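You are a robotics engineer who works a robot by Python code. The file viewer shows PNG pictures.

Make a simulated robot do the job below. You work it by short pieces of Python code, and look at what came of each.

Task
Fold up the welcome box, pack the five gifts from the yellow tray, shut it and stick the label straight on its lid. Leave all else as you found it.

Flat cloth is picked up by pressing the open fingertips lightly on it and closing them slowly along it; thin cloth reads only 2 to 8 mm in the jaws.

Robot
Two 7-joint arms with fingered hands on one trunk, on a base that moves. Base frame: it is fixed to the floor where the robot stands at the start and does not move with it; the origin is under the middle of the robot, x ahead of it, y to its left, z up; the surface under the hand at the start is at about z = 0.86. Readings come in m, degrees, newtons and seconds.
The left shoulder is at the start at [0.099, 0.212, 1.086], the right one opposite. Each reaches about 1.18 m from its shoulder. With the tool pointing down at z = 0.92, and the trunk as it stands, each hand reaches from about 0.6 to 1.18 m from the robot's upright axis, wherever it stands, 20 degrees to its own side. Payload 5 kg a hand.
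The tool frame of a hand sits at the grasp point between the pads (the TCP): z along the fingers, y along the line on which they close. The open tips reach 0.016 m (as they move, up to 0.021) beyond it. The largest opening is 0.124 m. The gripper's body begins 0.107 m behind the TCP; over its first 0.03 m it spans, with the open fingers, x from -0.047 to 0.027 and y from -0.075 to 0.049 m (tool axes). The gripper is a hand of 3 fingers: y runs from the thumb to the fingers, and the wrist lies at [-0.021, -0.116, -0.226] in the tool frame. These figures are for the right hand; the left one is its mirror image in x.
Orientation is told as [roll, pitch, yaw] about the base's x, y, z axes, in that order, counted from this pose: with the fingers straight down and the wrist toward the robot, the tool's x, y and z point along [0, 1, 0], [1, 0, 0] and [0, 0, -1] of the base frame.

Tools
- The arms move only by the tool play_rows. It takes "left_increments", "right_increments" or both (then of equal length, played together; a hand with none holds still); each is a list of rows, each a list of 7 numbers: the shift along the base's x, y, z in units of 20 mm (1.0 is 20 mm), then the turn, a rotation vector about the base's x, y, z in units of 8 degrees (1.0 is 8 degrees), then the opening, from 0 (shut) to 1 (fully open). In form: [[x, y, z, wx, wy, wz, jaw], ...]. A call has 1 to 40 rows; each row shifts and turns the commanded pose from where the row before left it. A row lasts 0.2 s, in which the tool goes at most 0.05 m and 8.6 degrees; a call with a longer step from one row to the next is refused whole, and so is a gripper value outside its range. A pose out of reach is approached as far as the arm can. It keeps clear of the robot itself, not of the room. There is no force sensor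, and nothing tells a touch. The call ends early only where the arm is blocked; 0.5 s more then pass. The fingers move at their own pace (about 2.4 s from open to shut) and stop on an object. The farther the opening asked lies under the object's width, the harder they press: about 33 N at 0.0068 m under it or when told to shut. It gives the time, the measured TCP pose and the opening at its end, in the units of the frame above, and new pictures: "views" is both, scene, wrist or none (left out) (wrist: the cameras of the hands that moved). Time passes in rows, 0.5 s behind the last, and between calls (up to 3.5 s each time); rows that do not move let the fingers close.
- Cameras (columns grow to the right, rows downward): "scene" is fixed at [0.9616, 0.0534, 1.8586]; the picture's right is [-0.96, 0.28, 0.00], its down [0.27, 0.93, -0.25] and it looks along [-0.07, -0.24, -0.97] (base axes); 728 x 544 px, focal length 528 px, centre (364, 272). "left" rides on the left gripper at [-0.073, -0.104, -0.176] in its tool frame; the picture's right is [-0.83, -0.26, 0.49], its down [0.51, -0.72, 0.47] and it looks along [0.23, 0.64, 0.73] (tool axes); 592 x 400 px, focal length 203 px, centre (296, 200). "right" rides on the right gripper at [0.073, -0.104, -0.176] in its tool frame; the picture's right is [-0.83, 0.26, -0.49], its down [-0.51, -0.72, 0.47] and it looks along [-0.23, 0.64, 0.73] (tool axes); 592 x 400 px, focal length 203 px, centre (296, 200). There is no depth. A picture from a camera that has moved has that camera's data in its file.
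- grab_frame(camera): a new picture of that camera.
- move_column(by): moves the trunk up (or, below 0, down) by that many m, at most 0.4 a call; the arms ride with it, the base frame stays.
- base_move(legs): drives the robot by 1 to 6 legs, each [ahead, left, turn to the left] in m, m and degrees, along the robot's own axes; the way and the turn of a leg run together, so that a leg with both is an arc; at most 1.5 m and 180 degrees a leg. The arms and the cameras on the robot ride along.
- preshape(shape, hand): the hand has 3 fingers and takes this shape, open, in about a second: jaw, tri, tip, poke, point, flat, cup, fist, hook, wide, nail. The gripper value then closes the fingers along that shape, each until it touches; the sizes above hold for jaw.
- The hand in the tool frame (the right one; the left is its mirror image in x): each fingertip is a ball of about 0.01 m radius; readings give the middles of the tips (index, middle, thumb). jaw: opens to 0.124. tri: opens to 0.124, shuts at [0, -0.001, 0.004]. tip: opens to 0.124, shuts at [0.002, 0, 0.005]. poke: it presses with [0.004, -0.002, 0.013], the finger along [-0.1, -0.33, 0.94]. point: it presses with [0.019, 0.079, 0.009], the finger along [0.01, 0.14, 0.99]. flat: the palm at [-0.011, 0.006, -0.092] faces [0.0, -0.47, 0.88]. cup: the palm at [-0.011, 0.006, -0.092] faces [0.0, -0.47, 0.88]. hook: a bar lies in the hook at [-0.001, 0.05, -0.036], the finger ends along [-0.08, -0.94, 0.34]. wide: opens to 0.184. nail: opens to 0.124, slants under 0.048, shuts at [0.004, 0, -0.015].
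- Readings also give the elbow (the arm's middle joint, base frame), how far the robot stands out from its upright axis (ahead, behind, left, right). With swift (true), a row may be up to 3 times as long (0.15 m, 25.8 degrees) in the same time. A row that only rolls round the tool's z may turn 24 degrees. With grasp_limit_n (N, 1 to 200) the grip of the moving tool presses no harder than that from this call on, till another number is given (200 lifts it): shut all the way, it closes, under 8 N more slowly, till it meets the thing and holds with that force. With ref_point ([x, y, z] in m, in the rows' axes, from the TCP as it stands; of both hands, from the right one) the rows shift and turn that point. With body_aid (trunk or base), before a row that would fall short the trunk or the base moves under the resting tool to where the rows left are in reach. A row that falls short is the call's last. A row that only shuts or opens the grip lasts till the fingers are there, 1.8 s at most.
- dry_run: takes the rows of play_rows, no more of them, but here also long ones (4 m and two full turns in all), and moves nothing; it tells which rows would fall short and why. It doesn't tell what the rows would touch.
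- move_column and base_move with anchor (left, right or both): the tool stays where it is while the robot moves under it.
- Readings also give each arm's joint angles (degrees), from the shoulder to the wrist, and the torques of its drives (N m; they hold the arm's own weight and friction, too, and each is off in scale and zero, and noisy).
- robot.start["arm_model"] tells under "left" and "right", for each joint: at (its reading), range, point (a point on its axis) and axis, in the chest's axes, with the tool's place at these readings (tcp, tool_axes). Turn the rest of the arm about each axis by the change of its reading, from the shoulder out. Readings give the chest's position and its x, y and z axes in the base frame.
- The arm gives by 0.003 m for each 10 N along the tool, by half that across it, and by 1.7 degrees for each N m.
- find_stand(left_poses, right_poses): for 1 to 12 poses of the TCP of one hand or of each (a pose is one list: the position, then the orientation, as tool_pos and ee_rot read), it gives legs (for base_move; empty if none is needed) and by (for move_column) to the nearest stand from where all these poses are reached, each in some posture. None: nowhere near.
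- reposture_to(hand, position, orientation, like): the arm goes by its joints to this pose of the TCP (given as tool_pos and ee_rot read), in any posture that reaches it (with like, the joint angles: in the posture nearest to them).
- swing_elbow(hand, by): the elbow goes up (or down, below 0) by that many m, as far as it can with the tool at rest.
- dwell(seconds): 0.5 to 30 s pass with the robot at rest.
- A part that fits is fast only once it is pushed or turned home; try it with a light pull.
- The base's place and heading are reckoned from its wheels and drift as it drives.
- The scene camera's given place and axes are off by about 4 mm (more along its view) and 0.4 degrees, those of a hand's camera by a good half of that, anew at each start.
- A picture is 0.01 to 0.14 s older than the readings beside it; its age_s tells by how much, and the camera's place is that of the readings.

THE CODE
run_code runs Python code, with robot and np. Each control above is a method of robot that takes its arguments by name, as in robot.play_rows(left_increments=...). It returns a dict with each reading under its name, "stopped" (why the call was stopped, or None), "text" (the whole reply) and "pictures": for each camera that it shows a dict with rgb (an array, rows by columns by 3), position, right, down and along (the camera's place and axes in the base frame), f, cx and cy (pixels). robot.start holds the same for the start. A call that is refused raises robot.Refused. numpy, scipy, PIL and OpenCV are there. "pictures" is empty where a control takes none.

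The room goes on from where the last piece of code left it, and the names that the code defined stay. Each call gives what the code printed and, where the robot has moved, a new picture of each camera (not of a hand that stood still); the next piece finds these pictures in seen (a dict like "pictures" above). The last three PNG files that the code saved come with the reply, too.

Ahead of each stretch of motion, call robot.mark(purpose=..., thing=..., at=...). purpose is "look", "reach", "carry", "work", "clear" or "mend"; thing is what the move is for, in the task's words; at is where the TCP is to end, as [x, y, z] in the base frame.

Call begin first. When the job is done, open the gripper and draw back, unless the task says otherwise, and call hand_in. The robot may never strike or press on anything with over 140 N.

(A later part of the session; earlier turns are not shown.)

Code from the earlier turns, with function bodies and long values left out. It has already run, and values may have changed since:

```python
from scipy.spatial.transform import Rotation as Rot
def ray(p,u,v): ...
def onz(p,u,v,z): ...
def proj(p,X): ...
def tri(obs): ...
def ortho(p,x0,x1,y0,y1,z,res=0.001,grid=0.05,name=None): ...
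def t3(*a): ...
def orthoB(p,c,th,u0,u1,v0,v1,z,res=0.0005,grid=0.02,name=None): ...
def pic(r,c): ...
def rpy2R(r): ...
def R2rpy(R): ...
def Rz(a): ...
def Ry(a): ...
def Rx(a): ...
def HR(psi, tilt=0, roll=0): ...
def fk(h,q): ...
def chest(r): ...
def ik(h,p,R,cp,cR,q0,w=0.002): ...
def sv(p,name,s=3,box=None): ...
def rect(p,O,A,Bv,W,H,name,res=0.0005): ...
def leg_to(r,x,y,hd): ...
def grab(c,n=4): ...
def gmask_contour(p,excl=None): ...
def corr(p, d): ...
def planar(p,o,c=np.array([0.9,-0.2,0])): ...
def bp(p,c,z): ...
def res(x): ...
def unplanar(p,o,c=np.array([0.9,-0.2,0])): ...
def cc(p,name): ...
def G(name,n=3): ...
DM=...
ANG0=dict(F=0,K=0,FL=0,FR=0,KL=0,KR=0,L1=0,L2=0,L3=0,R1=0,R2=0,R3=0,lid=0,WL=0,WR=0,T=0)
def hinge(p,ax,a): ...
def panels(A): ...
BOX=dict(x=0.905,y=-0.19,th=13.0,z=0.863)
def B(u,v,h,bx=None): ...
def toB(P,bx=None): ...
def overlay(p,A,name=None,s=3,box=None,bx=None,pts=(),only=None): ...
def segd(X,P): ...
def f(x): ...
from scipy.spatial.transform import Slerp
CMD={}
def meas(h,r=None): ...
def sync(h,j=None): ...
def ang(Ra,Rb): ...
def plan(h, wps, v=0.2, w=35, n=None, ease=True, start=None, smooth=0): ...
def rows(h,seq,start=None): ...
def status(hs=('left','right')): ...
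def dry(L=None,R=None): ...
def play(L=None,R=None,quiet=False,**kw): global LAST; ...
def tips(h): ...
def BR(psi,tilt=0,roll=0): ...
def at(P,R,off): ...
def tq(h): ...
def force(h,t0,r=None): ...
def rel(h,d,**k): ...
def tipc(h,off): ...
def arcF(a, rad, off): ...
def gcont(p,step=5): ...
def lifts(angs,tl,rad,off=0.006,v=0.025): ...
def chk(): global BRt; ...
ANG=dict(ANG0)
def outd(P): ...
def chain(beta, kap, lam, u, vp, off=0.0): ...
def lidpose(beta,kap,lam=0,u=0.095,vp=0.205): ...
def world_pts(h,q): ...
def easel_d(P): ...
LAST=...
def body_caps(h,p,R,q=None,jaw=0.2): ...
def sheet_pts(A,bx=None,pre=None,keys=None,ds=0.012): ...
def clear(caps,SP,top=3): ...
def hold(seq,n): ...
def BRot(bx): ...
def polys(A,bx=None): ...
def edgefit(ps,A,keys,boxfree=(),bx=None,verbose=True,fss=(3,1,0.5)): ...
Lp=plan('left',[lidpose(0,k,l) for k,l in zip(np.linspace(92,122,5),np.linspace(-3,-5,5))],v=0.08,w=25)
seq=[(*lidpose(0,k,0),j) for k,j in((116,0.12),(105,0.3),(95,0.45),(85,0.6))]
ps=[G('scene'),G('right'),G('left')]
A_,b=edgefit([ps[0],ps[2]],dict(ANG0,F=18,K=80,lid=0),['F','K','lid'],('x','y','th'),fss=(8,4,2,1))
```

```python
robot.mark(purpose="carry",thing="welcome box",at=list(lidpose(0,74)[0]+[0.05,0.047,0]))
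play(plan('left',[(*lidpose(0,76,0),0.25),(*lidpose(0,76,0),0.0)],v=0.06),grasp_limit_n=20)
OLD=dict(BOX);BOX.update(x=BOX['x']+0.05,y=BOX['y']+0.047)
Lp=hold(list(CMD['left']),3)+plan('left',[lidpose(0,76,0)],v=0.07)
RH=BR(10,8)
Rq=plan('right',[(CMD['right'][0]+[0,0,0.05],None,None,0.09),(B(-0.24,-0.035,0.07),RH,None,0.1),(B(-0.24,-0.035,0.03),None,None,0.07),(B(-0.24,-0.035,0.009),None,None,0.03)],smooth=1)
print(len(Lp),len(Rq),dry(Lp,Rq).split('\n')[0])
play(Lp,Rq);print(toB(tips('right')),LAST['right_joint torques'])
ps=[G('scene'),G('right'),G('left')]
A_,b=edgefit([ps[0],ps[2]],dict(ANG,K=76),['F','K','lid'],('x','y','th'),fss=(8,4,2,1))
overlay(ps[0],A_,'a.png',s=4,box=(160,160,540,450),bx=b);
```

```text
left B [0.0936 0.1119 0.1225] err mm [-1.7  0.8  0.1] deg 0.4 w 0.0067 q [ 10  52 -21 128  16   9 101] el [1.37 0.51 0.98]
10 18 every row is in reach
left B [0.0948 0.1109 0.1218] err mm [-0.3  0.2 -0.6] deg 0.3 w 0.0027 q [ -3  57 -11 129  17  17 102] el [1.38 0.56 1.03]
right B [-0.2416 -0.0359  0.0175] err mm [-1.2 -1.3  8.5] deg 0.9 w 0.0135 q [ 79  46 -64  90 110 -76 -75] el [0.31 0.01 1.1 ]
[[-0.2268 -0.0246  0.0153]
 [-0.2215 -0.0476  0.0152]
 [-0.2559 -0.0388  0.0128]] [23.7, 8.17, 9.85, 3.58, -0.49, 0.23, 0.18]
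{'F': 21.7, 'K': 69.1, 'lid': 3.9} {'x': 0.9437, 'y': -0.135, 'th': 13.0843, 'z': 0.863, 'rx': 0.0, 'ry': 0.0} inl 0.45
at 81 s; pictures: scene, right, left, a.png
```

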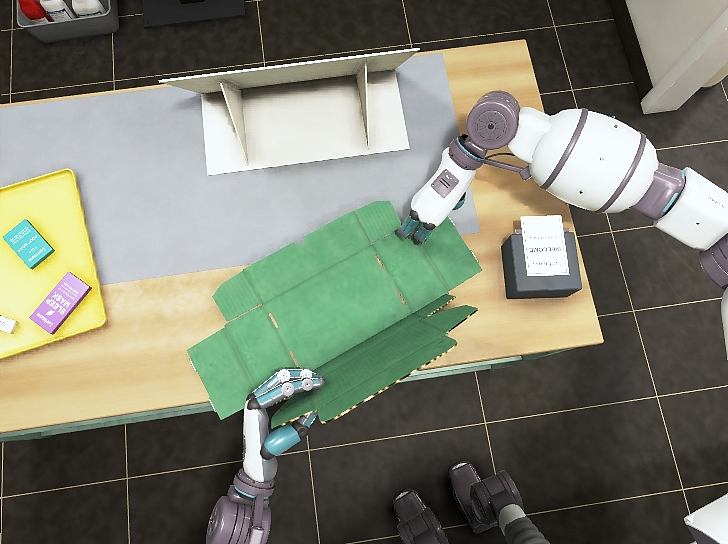

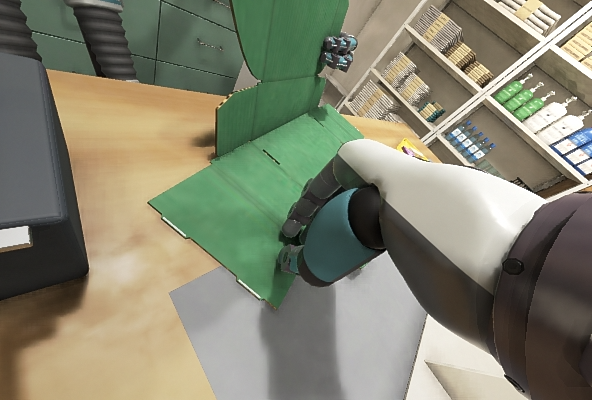

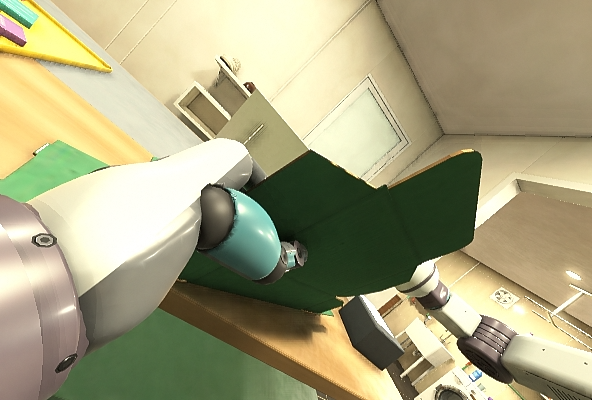

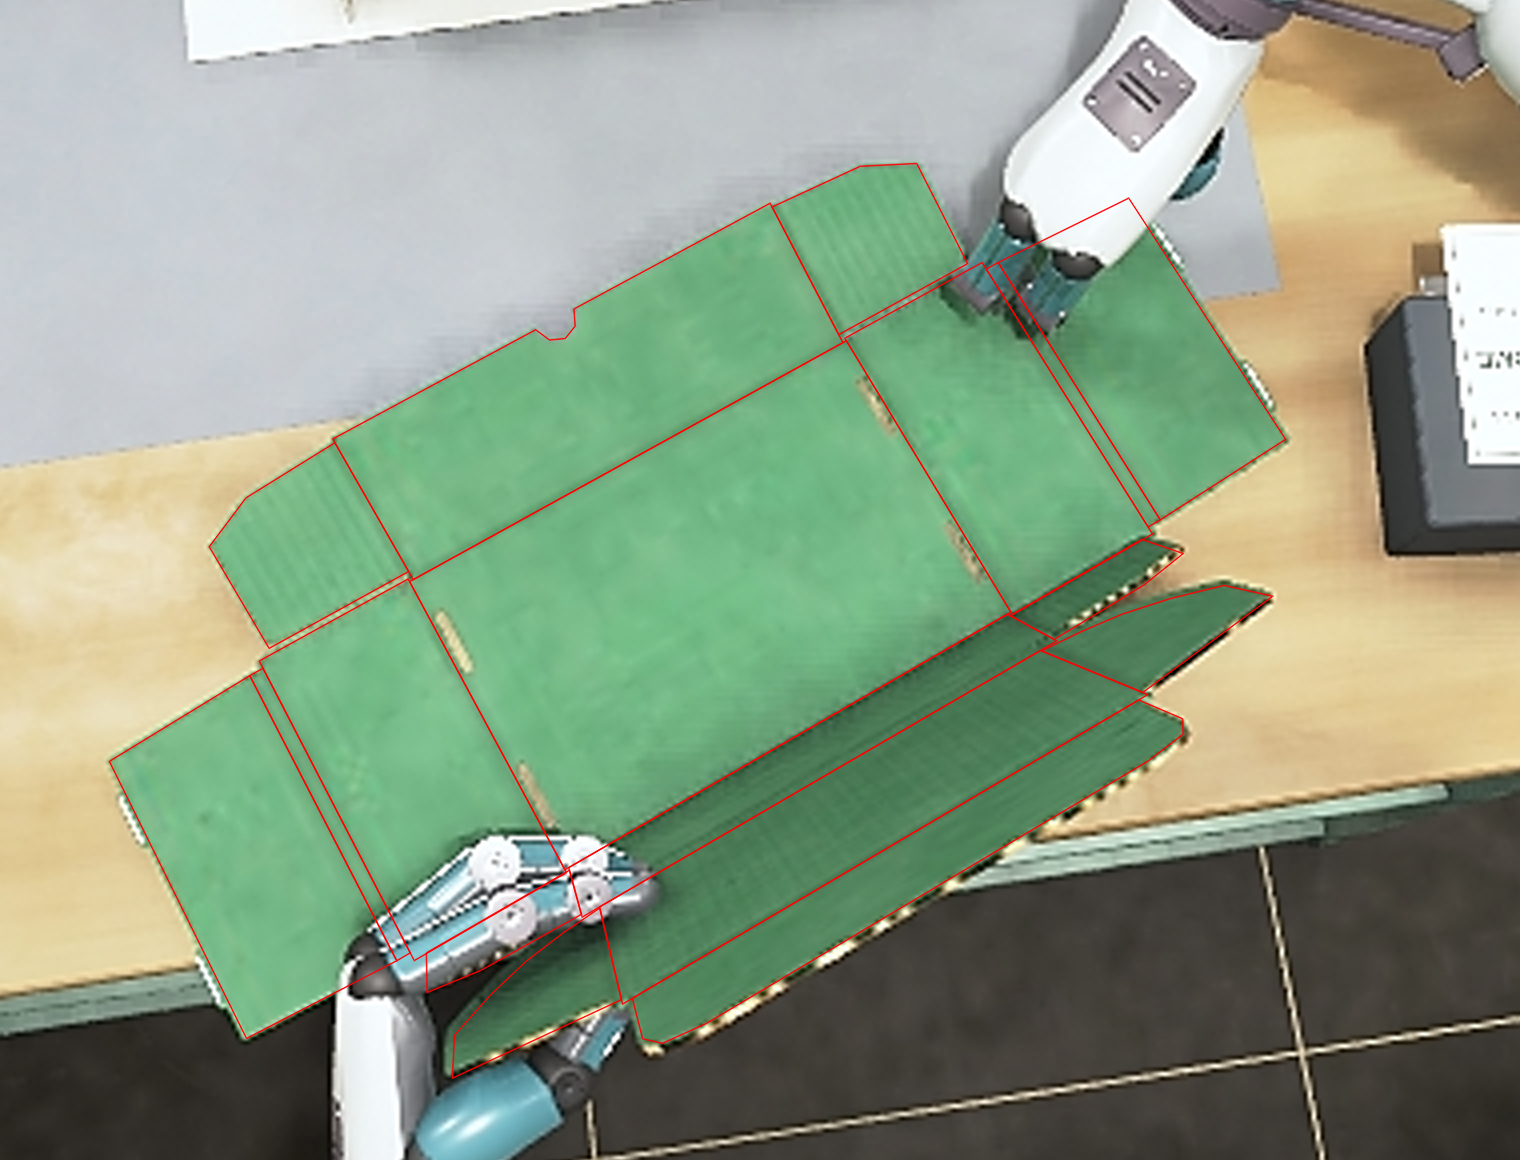

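```python
BOX.update(x=b['x']-.001,y=b['y'],th=b['th']);ANG.update(K=70,lid=3,F=18)
print(toB(CMD['left'][0]),toB(tips('right')))
capsR=body_caps('right',*meas('right'),q=LAST['right_joint angles'],jaw=0.1)
for ka in(110,125,137): print(ka,clear(capsR,sheet_pts(dict(ANG0,K=ka,lid=4),keys=['K','KR','lid','WR','T']),2))
def about(p,R_,pt,ax,a):
    Q=Rot.from_rotvec(Rz(BOX['th'])@np.array(ax,float)*np.radians(a)).as_matrix();c=B(*pt)
    return c+Q@(p-c),Q@R_
pK,RK=CMD['left'][0].copy(),CMD['left'][1].copy()
robot.mark(purpose="work",thing="welcome box back wall",at=list(about(pK,RK,(0,DM['b'],0),(1,0,0),68)[0]))
seq=[]
for a in np.linspace(8,68,8):
    p,R_=about(pK,RK,(0,DM['b'],0),(1,0,0),a);_,R_=about(p,R_,(0,0,0),(1,0,0),-4*a/68);seq.append((p,R_))
Lp=plan('left',seq,v=0.08,w=28)
if min(clear(capsR,sheet_pts(dict(ANG0,K=ka,lid=4),keys=['K','KR','lid','WR','T']),1)[0][0] for ka in(125,137))>0.003:
    print(dry(Lp).split('\n')[0]);play(Lp)
    ps=[G('scene'),G('right'),G('left')]
    A_,b=edgefit([ps[0],ps[2]],dict(ANG,K=132,lid=6),['K','lid'],('x','y','th'),fss=(6,3,1))
    overlay(ps[0],A_,'a.png',s=4,box=(160,160,540,450),bx=b);overlay(ps[1],A_,'b.png',s=3,bx=b);
```

```text
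[0.097  0.1185 0.1224] [[-0.2152 -0.0377  0.0153]
 [-0.2084 -0.0603  0.0152]
 [-0.2433 -0.0538  0.0128]]
110 [(0.058, 'hand', 'WR'), (0.058, 'idx1', 'WR')]
125 [(0.024, 'hand', 'WR'), (0.025, 'idx1', 'WR')]
137 [(0.008, 'hand', 'WR'), (0.011, 'mid1', 'WR')]
every row is in reach
left B [ 0.0955 -0.0191  0.0839] err mm [-1.6  0.5  1. ] deg 0.2 w 0.0038 q [ 70  74 -74 119  99 -18  95] el [1.47 0.35 1.18]
{'K': 132.9, 'lid': 8.5} {'x': 0.9456, 'y': -0.1367, 'th': 12.3, 'z': 0.863, 'rx': 0.0, 'ry': 0.0} inl 0.58
at 85 s; pictures: scene, left, a.png, b.png
```

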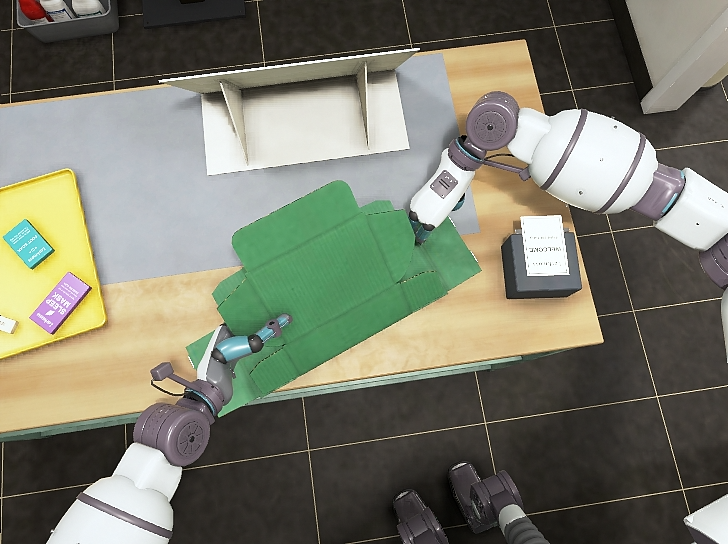

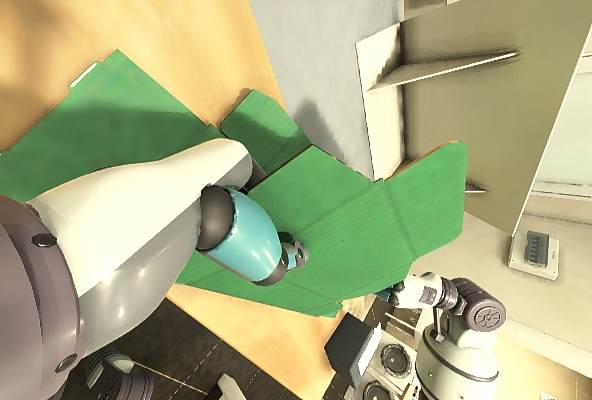

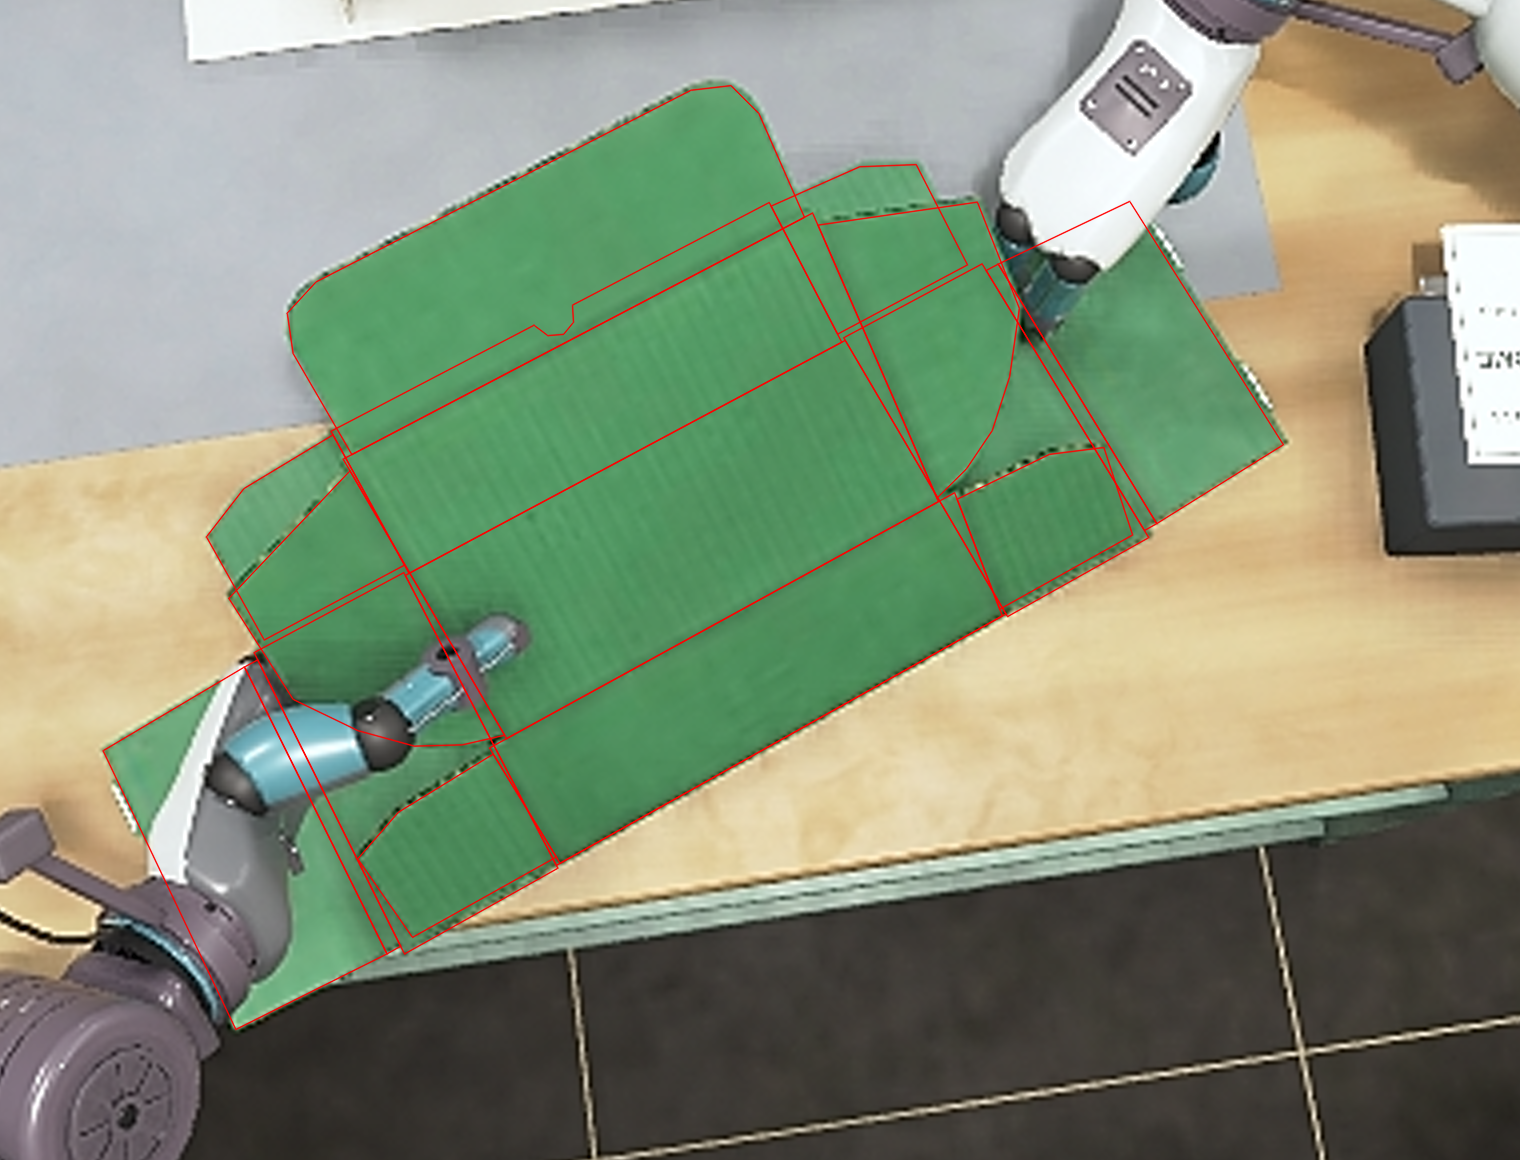

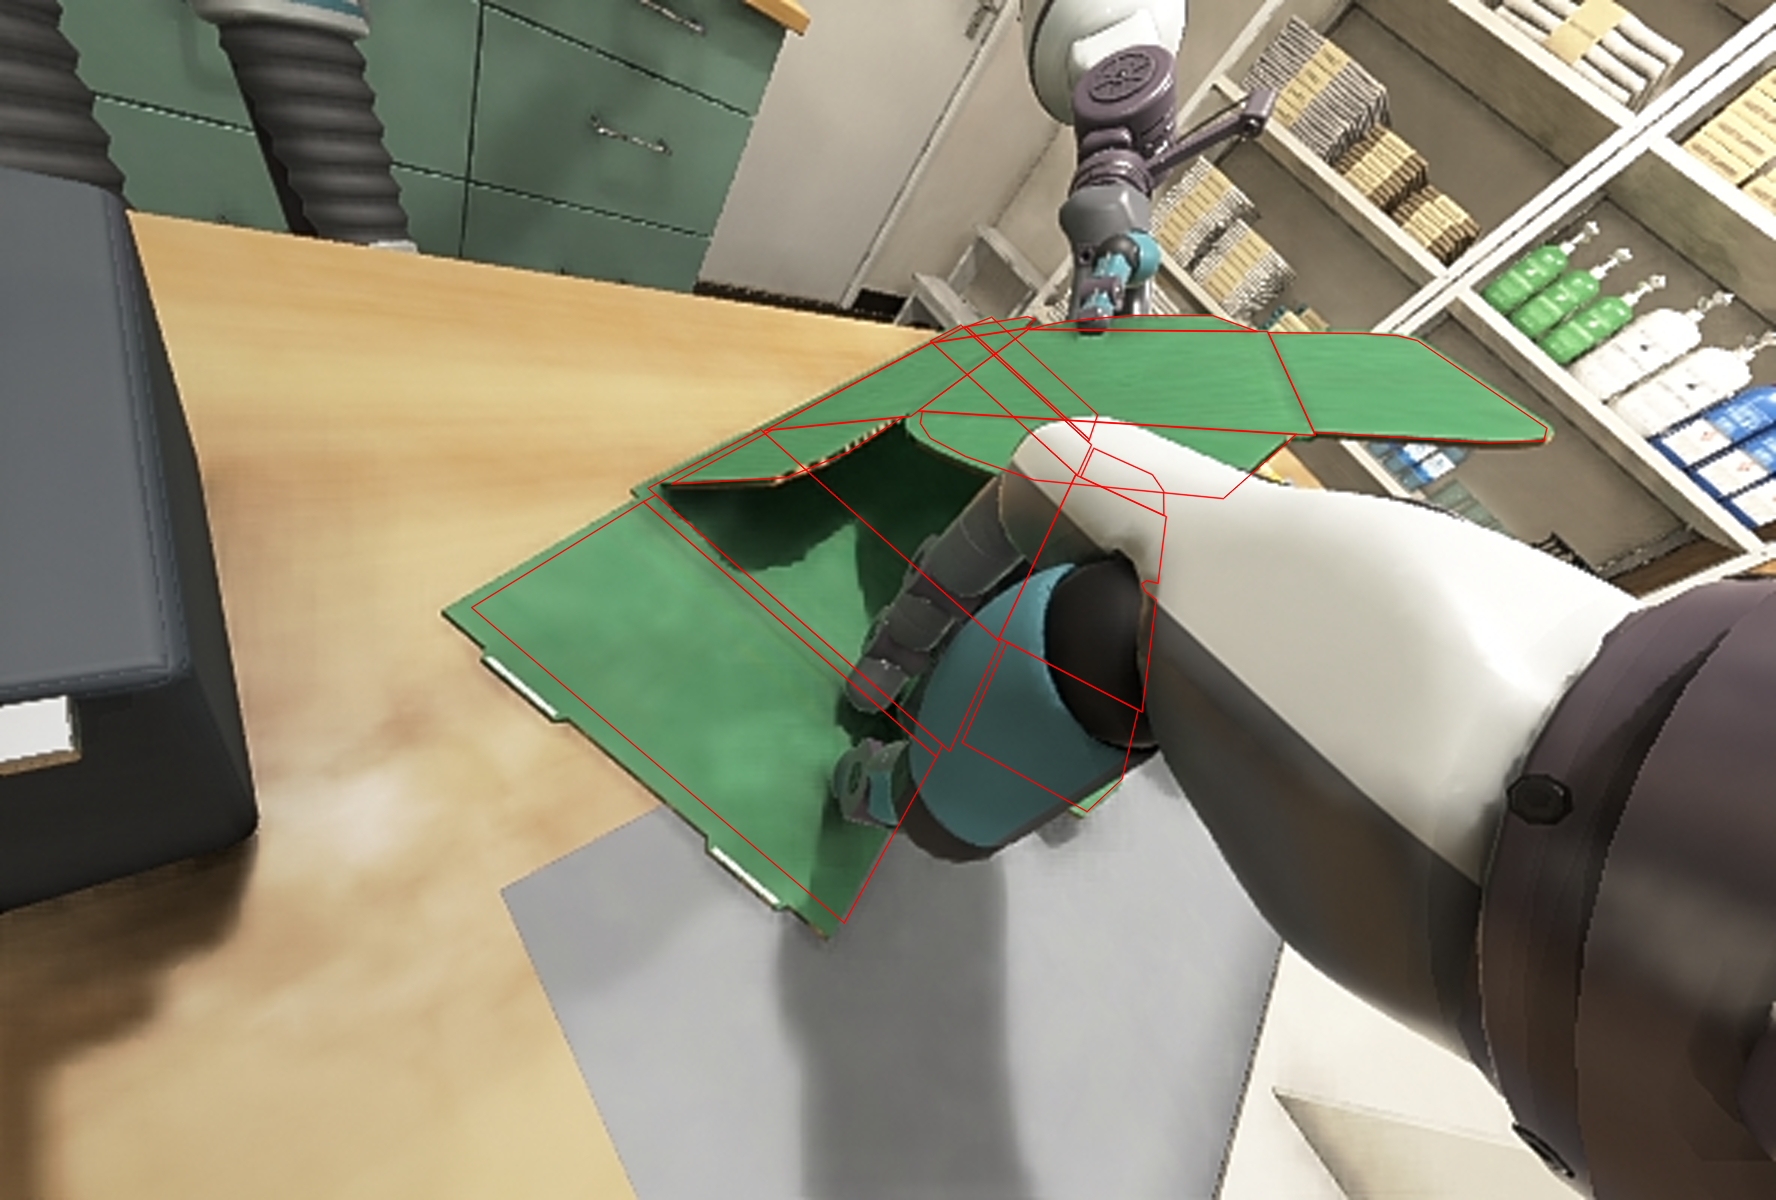

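```python
BOX.update(x=b['x']-.001,y=b['y'],th=b['th'])
pK,RK=CMD['left'][0].copy(),CMD['left'][1].copy()
robot.mark(purpose="carry",thing="welcome box",at=list(about(pK,RK,(0,DM['b'],0),(1,0,0),-47)[0]))
seq=[]
for a in np.linspace(-8,-47,6):
    p,R_=about(pK,RK,(0,DM['b'],0),(1,0,0),a);_,R_=about(p,R_,(0,0,0),(1,0,0),5*a/47);seq.append((p,R_))
Lp=plan('left',seq,v=0.09,w=32);n1=len(Lp)
p2,R2_=about(Lp[-1][0],Lp[-1][1],(-0.12,0,0),(0,0,1),5.0)
NB=dict(BOX);c_=about(B(0,0,0),np.eye(3),(-0.12,0,0),(0,0,1),5.0)[0];NB.update(x=c_[0],y=c_[1],th=BOX['th']+5)
Lp=Lp+hold(Lp[-1],1)+plan('left',[(p2,R2_)],v=0.04,start=Lp[-1])
BOX.update(NB)
RH=BR(2,20)
Rq=hold(list(CMD['right']),n1-2)+plan('right',[(CMD['right'][0]+[0,0,0.045],None,None,0.09),(B(-0.17,0.015,0.055),RH,None,0.08),(B(-0.052,0.022,0.05),None,None,0.09),(B(-0.052,0.022,0.03),None,None,0.06),(B(-0.052,0.022,0.0125),None,None,0.03)],smooth=1)
SP=sheet_pts(dict(ANG0,K=90,lid=4,F=18),keys=['K','KR','lid','WR','T'])
print(min((clear(body_caps('right',p,R_,None,0.1),SP,1)[0] for p,R_,j in Rq[n1:])))
print(len(Lp),len(Rq),dry(Lp,Rq).split('\n')[0])
play(Lp,Rq);print(toB(tips('right')),LAST['right_joint torques'])
robot.mark(purpose="clear",thing="welcome box lid",at=list(CMD['left'][0]+Rz(BOX['th'])@[0.13,0,0]))
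play(plan('left',[(None,None,0.25),(CMD['left'][0]+Rz(BOX['th'])@[0.13,0.0,0.0],None,0.4)],v=0.14),grasp_limit_n=200)
ps=[G('scene'),G('right'),G('left')]
A_,b=edgefit([ps[0],ps[2]],dict(ANG,K=87,lid=2),['F','K','lid'],('x','y','th'),fss=(6,3,1))
overlay(ps[0],A_,'a.png',s=4,box=(160,160,540,450),bx=b);overlay(ps[2],A_,'b.png',s=3,bx=b);overlay(ps[1],A_,'c.png',s=2,bx=b,pts=tips('right'));
```

```text
(0.014, 'cam', 'WR')
16 30 every row is in reach
left B [0.0946 0.0751 0.1261] err mm [-1.3  0.4  0. ] deg 0.2 w 0.0033 q [ -1  57 -10 132  33   3  98] el [1.38 0.55 1.02]
right B [-0.0527  0.0214  0.0208] err mm [-0.5 -0.7  8.3] deg 0.3 w 0.0138 q [ 72  42 -65 105 107 -56 -59] el [0.33 0.02 1.05]
[[-0.0364  0.0306  0.0223]
 [-0.0352  0.0069  0.0219]
 [-0.0647  0.0211  0.0128]] [22.12, 5.94, 9.47, 4.94, -0.56, -0.19, 0.21]
left B [0.2243 0.0737 0.1261] err mm [-1.3 -1.   0. ] deg 0.1 w 0.0495 q [-27  71  12 126  36  23 104] el [1.44 0.57 1.16]
{'F': 16.2, 'K': 82.2, 'lid': 1.5} {'x': 0.9403, 'y': -0.1377, 'th': 14.0877, 'z': 0.863, 'rx': 0.0, 'ry': 0.0} inl 0.45
at 95 s; pictures: scene, right, left, a.png, b.png, c.png
```

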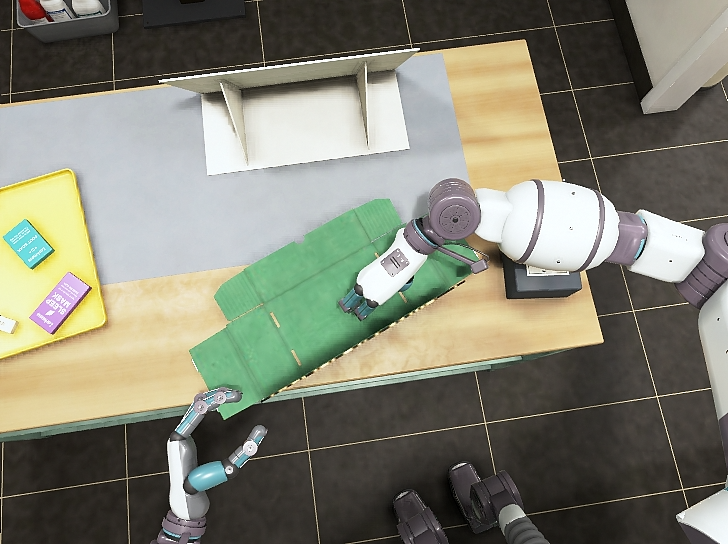

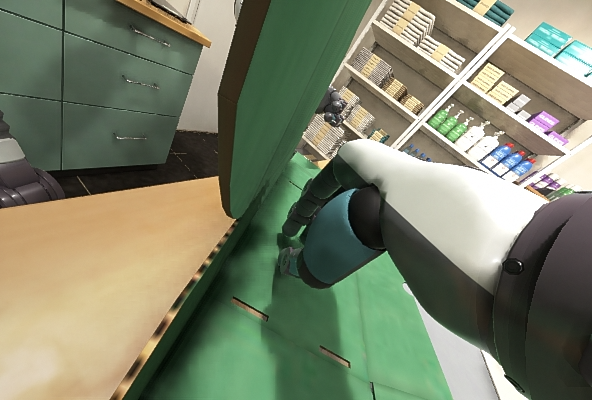

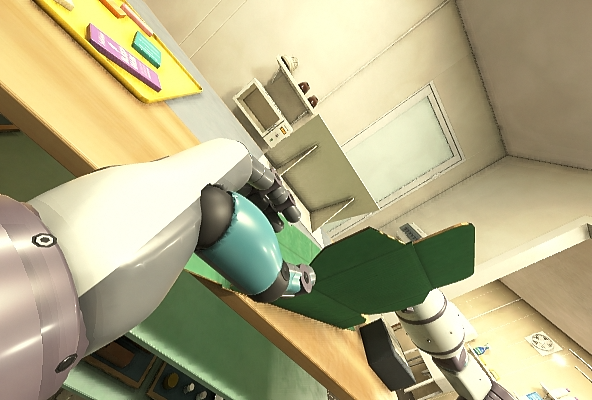

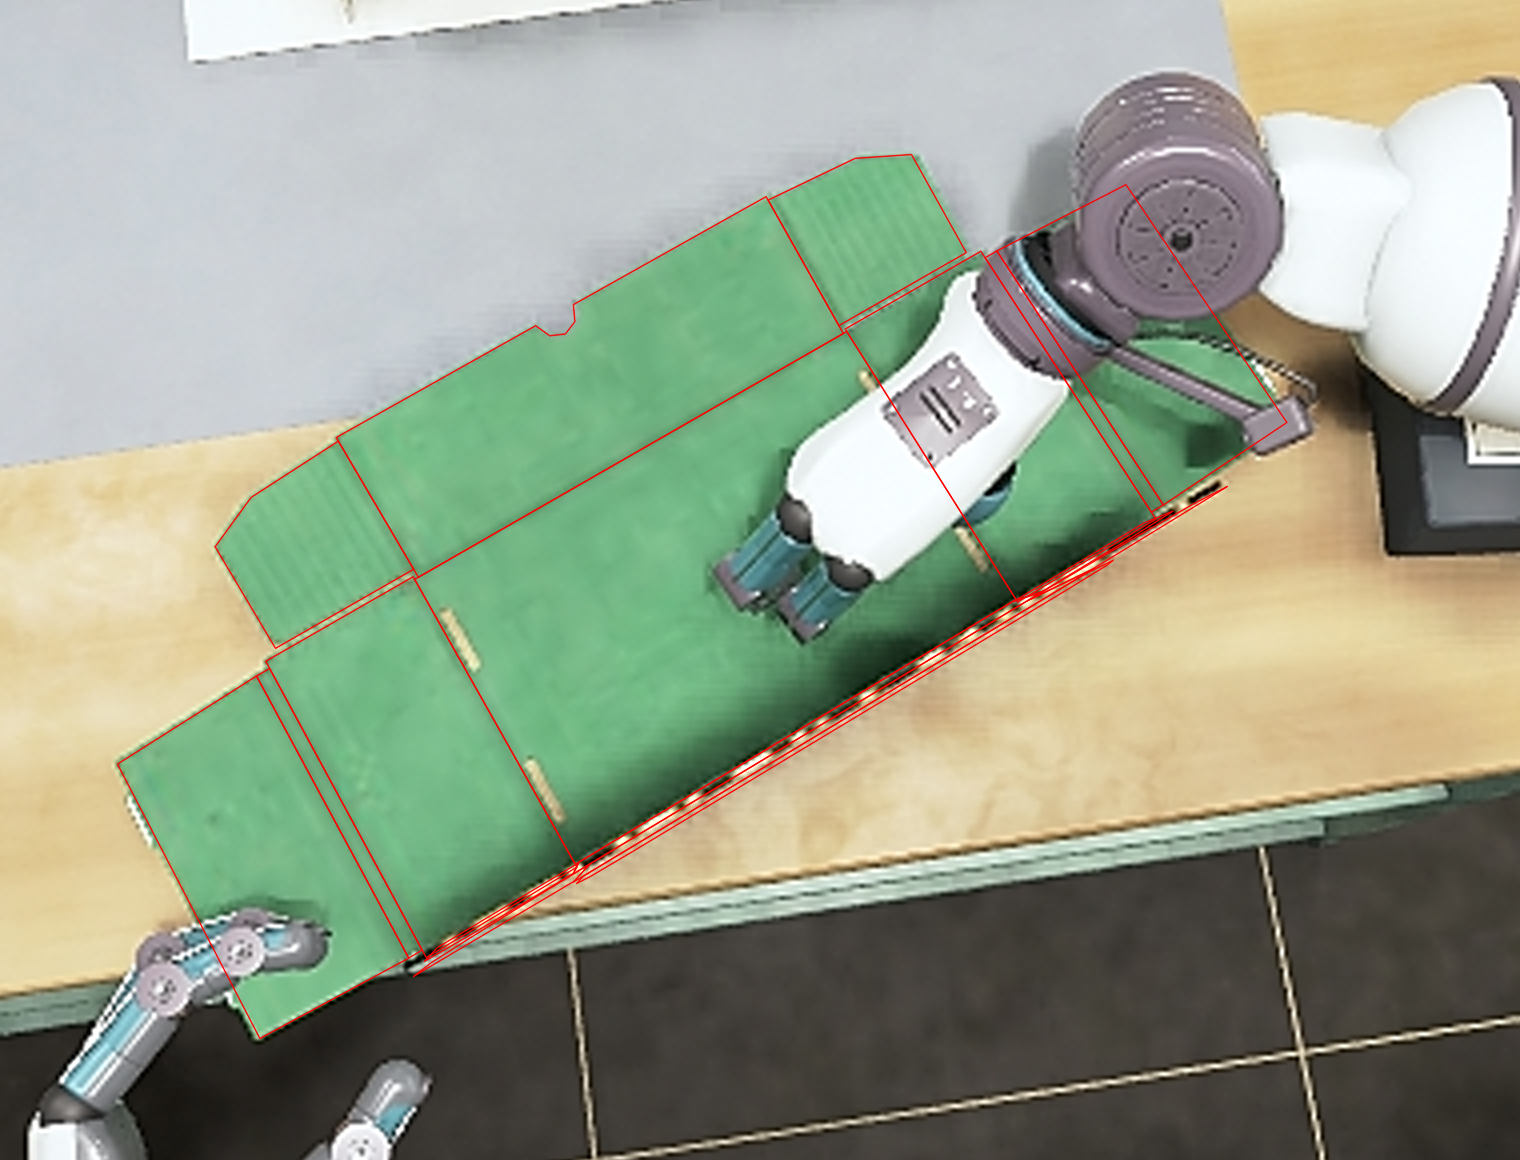

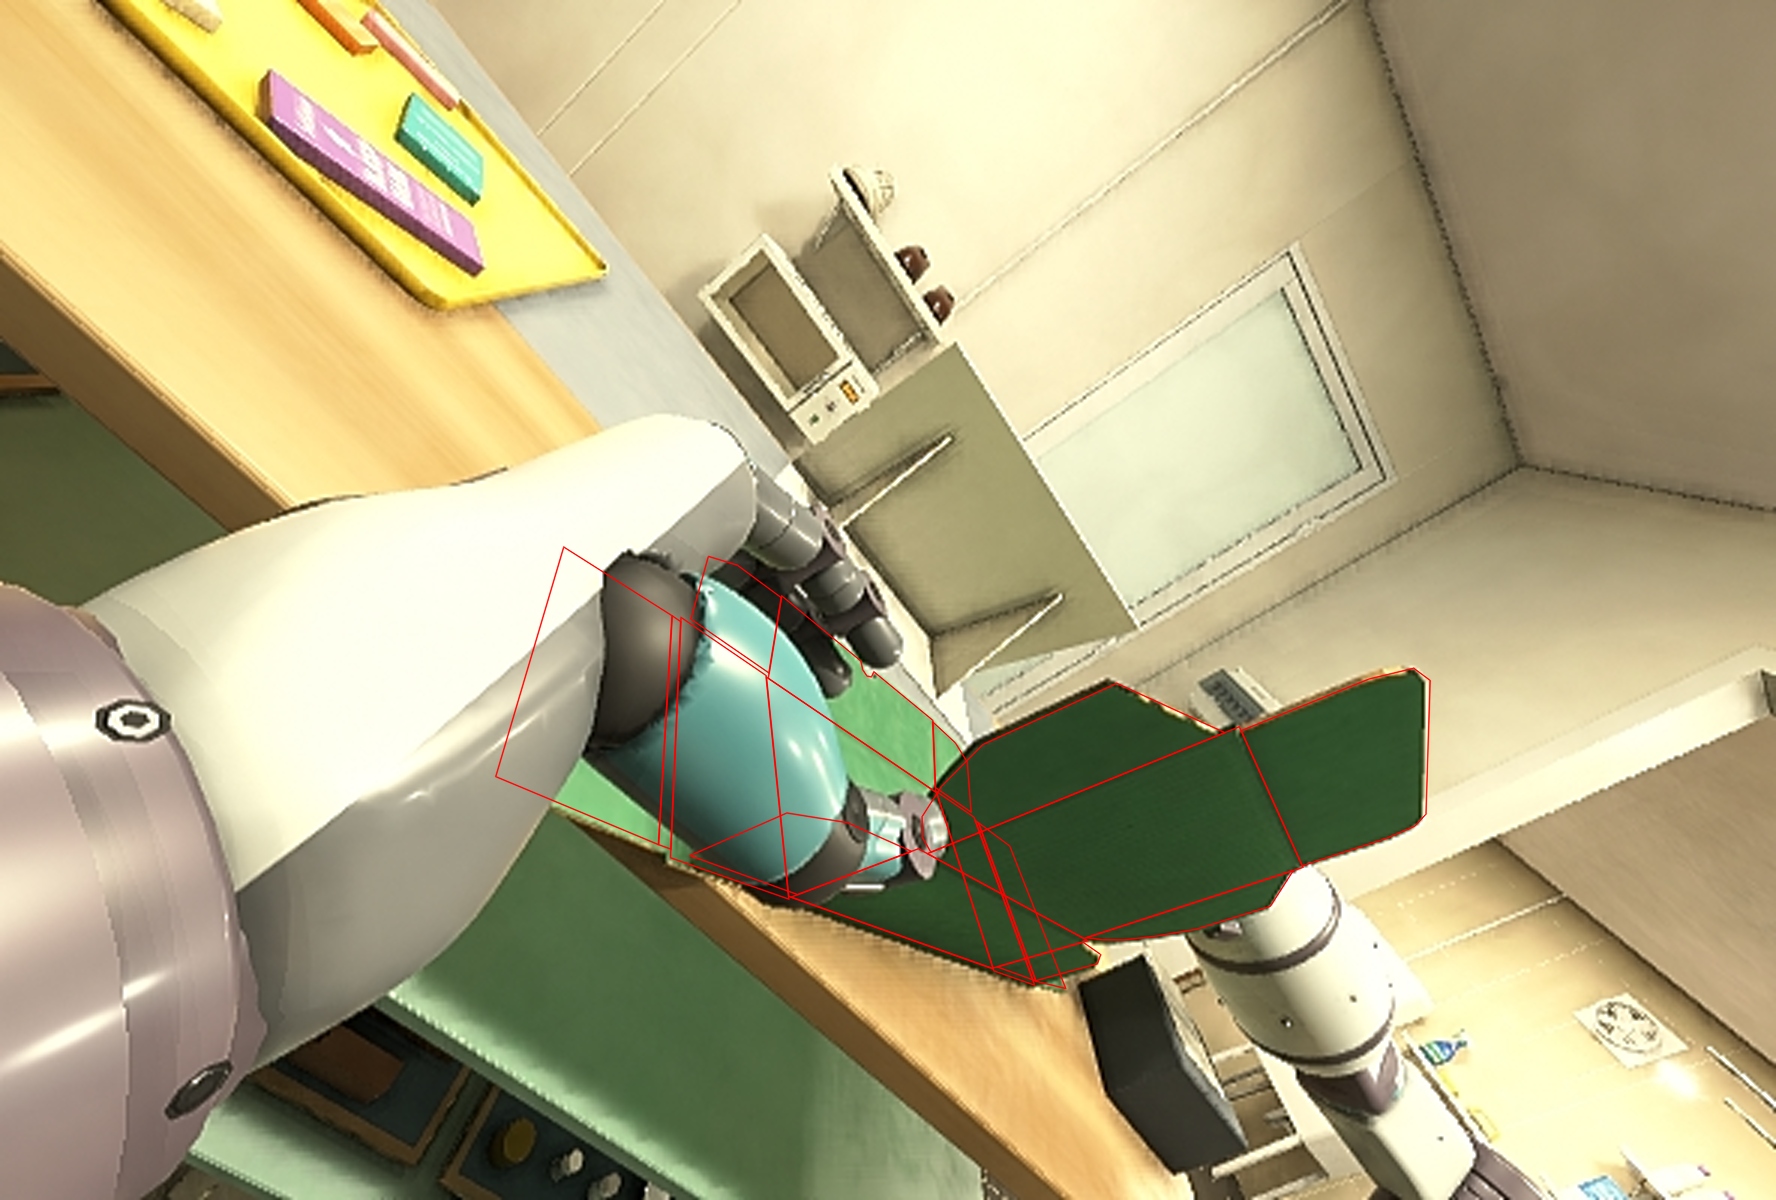

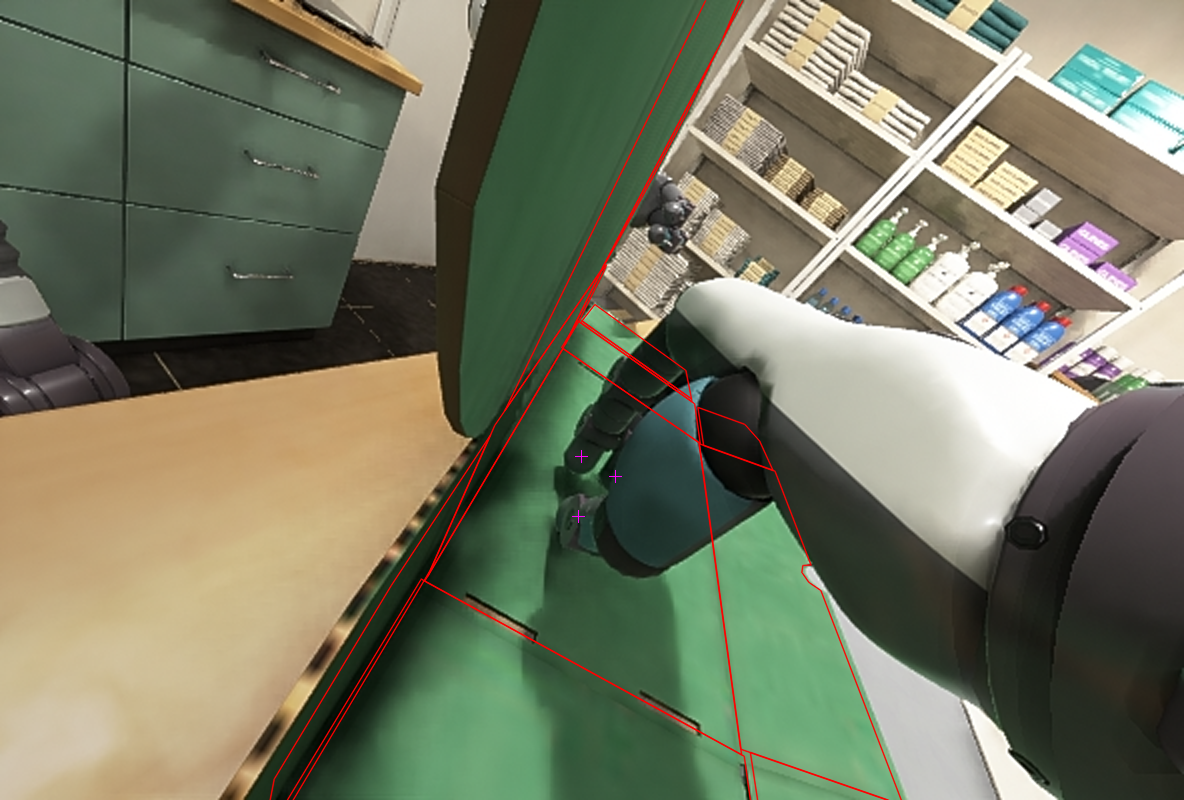

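```python
BOX.update(x=b['x']-.0005,y=b['y'],th=b['th']);ANG.update(F=16.3,K=83,lid=1.5)
print('right tips',toB(tips('right')))
capsR=body_caps('right',*meas('right'),q=LAST['right_joint angles'],jaw=0.1)
print([clear(capsR,sheet_pts(dict(ANG,F=f_),keys=['F','FR']),1) for f_ in(135,146)])
FT=np.array([0.0035,0.031,0.005])   # between the two left fingertips at jaw 0.35
def frontpose(a,rad,tl,u=0.055,off=-0.0125):
    v,h=arcF(a,rad,off);R_=BR(-93,tl);return at(B(u,v,h),R_,FT),R_,0.35
q=np.array([76,31,-61,99,36,-90,63.]);cp,cR=chest(LAST)
for a,tl in((20,-30),(60,-28),(100,-20),(146,-10)):
    p,R_,_=frontpose(a,0.065,tl);q,e,er,el=ik('left',p,R_,cp,cR,q);c=body_caps('left',p,R_,q,0.35);print(a,q.round(0),round(e,4),clear(c,sheet_pts(ANG,keys=['K','lid','T','WL','KL']),1))
Rf=BR(-93,-30)
robot.mark(purpose="reach",thing="welcome box front wall",at=list(frontpose(20,.066,-30)[0]))
Lp=plan('left',[(B(0.26,-0.06,0.14),Slerp([0,1],Rot.from_matrix([CMD['left'][1],Rf]))(0.55).as_matrix(),0.35),(at(B(0.08,-0.18,0.07),Rf,FT),Rf),(at(B(0.055,-0.174,0.022),Rf,FT),Rf,None,0.1),(at(B(0.055,-0.166,0.0105),Rf,FT),Rf,None,0.05)],v=0.2,w=38,smooth=2)
SP=sheet_pts(ANG);print(min((clear(body_caps('left',p,R_,None,j),SP,1)[0] for p,R_,j in Lp)))
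print(len(Lp),dry(Lp).split('\n')[0]);play(Lp);print(LAST['left_fingertips'],toB(tips('left')))
overlay(G('left'),ANG,'a.png',s=4,box=(200,100,592,400),pts=tips('left'));
```

```text
right tips [[-0.0325  0.0408  0.023 ]
 [-0.0299  0.0173  0.0226]
 [-0.0629  0.0297  0.0132]]
[[(0.029, 'mid1', 'F')], [(0.024, 'thumb1', 'F')]]
20 [102.  40. -91.  94.  75. -79.  58.] 0.0 [(0.117, 'fore', 'WL')]
60 [105.  42. -92. 100.  75. -80.  62.] 0.0 [(0.114, 'fore', 'T')]
100 [105.  47. -91. 113.  66. -80.  72.] 0.0 [(0.07, 'fore', 'T')]
146 [ 98.  50. -90. 126.  49. -82.  82.] 0.0 [(-0.014, 'wrist', 'T')]
(0.039, 'idx1', 'F')
19 left hand would fall short: row 5, 6, 7, 8, 9, 10, 11, 12, 13, 14 (row 5: joint 1, 7 at its end (1 is at the shoulder); short by 0.004 m and 2.0 degrees; another posture of the arm reaches the last pose; with body_aid the robot looks for a place from which the rows are in reach)
left B [0.2432 0.0123 0.1328] err mm [147.3 195.5 102.5] deg 67.6 w 0.0474 q [-66  88  63 121 -26  14 173] el [1.48 0.47 1.27]
[[-0.0094, 0.0326, 0.0054], [0.0173, 0.0324, 0.0055], [0.0001, -0.0351, 0.0041]] [[ 0.2336 -0.0205  0.1358]
 [ 0.2458 -0.0185  0.1121]
 [ 0.2403  0.0475  0.1339]]
at 97 s; pictures: scene, left, a.png
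```

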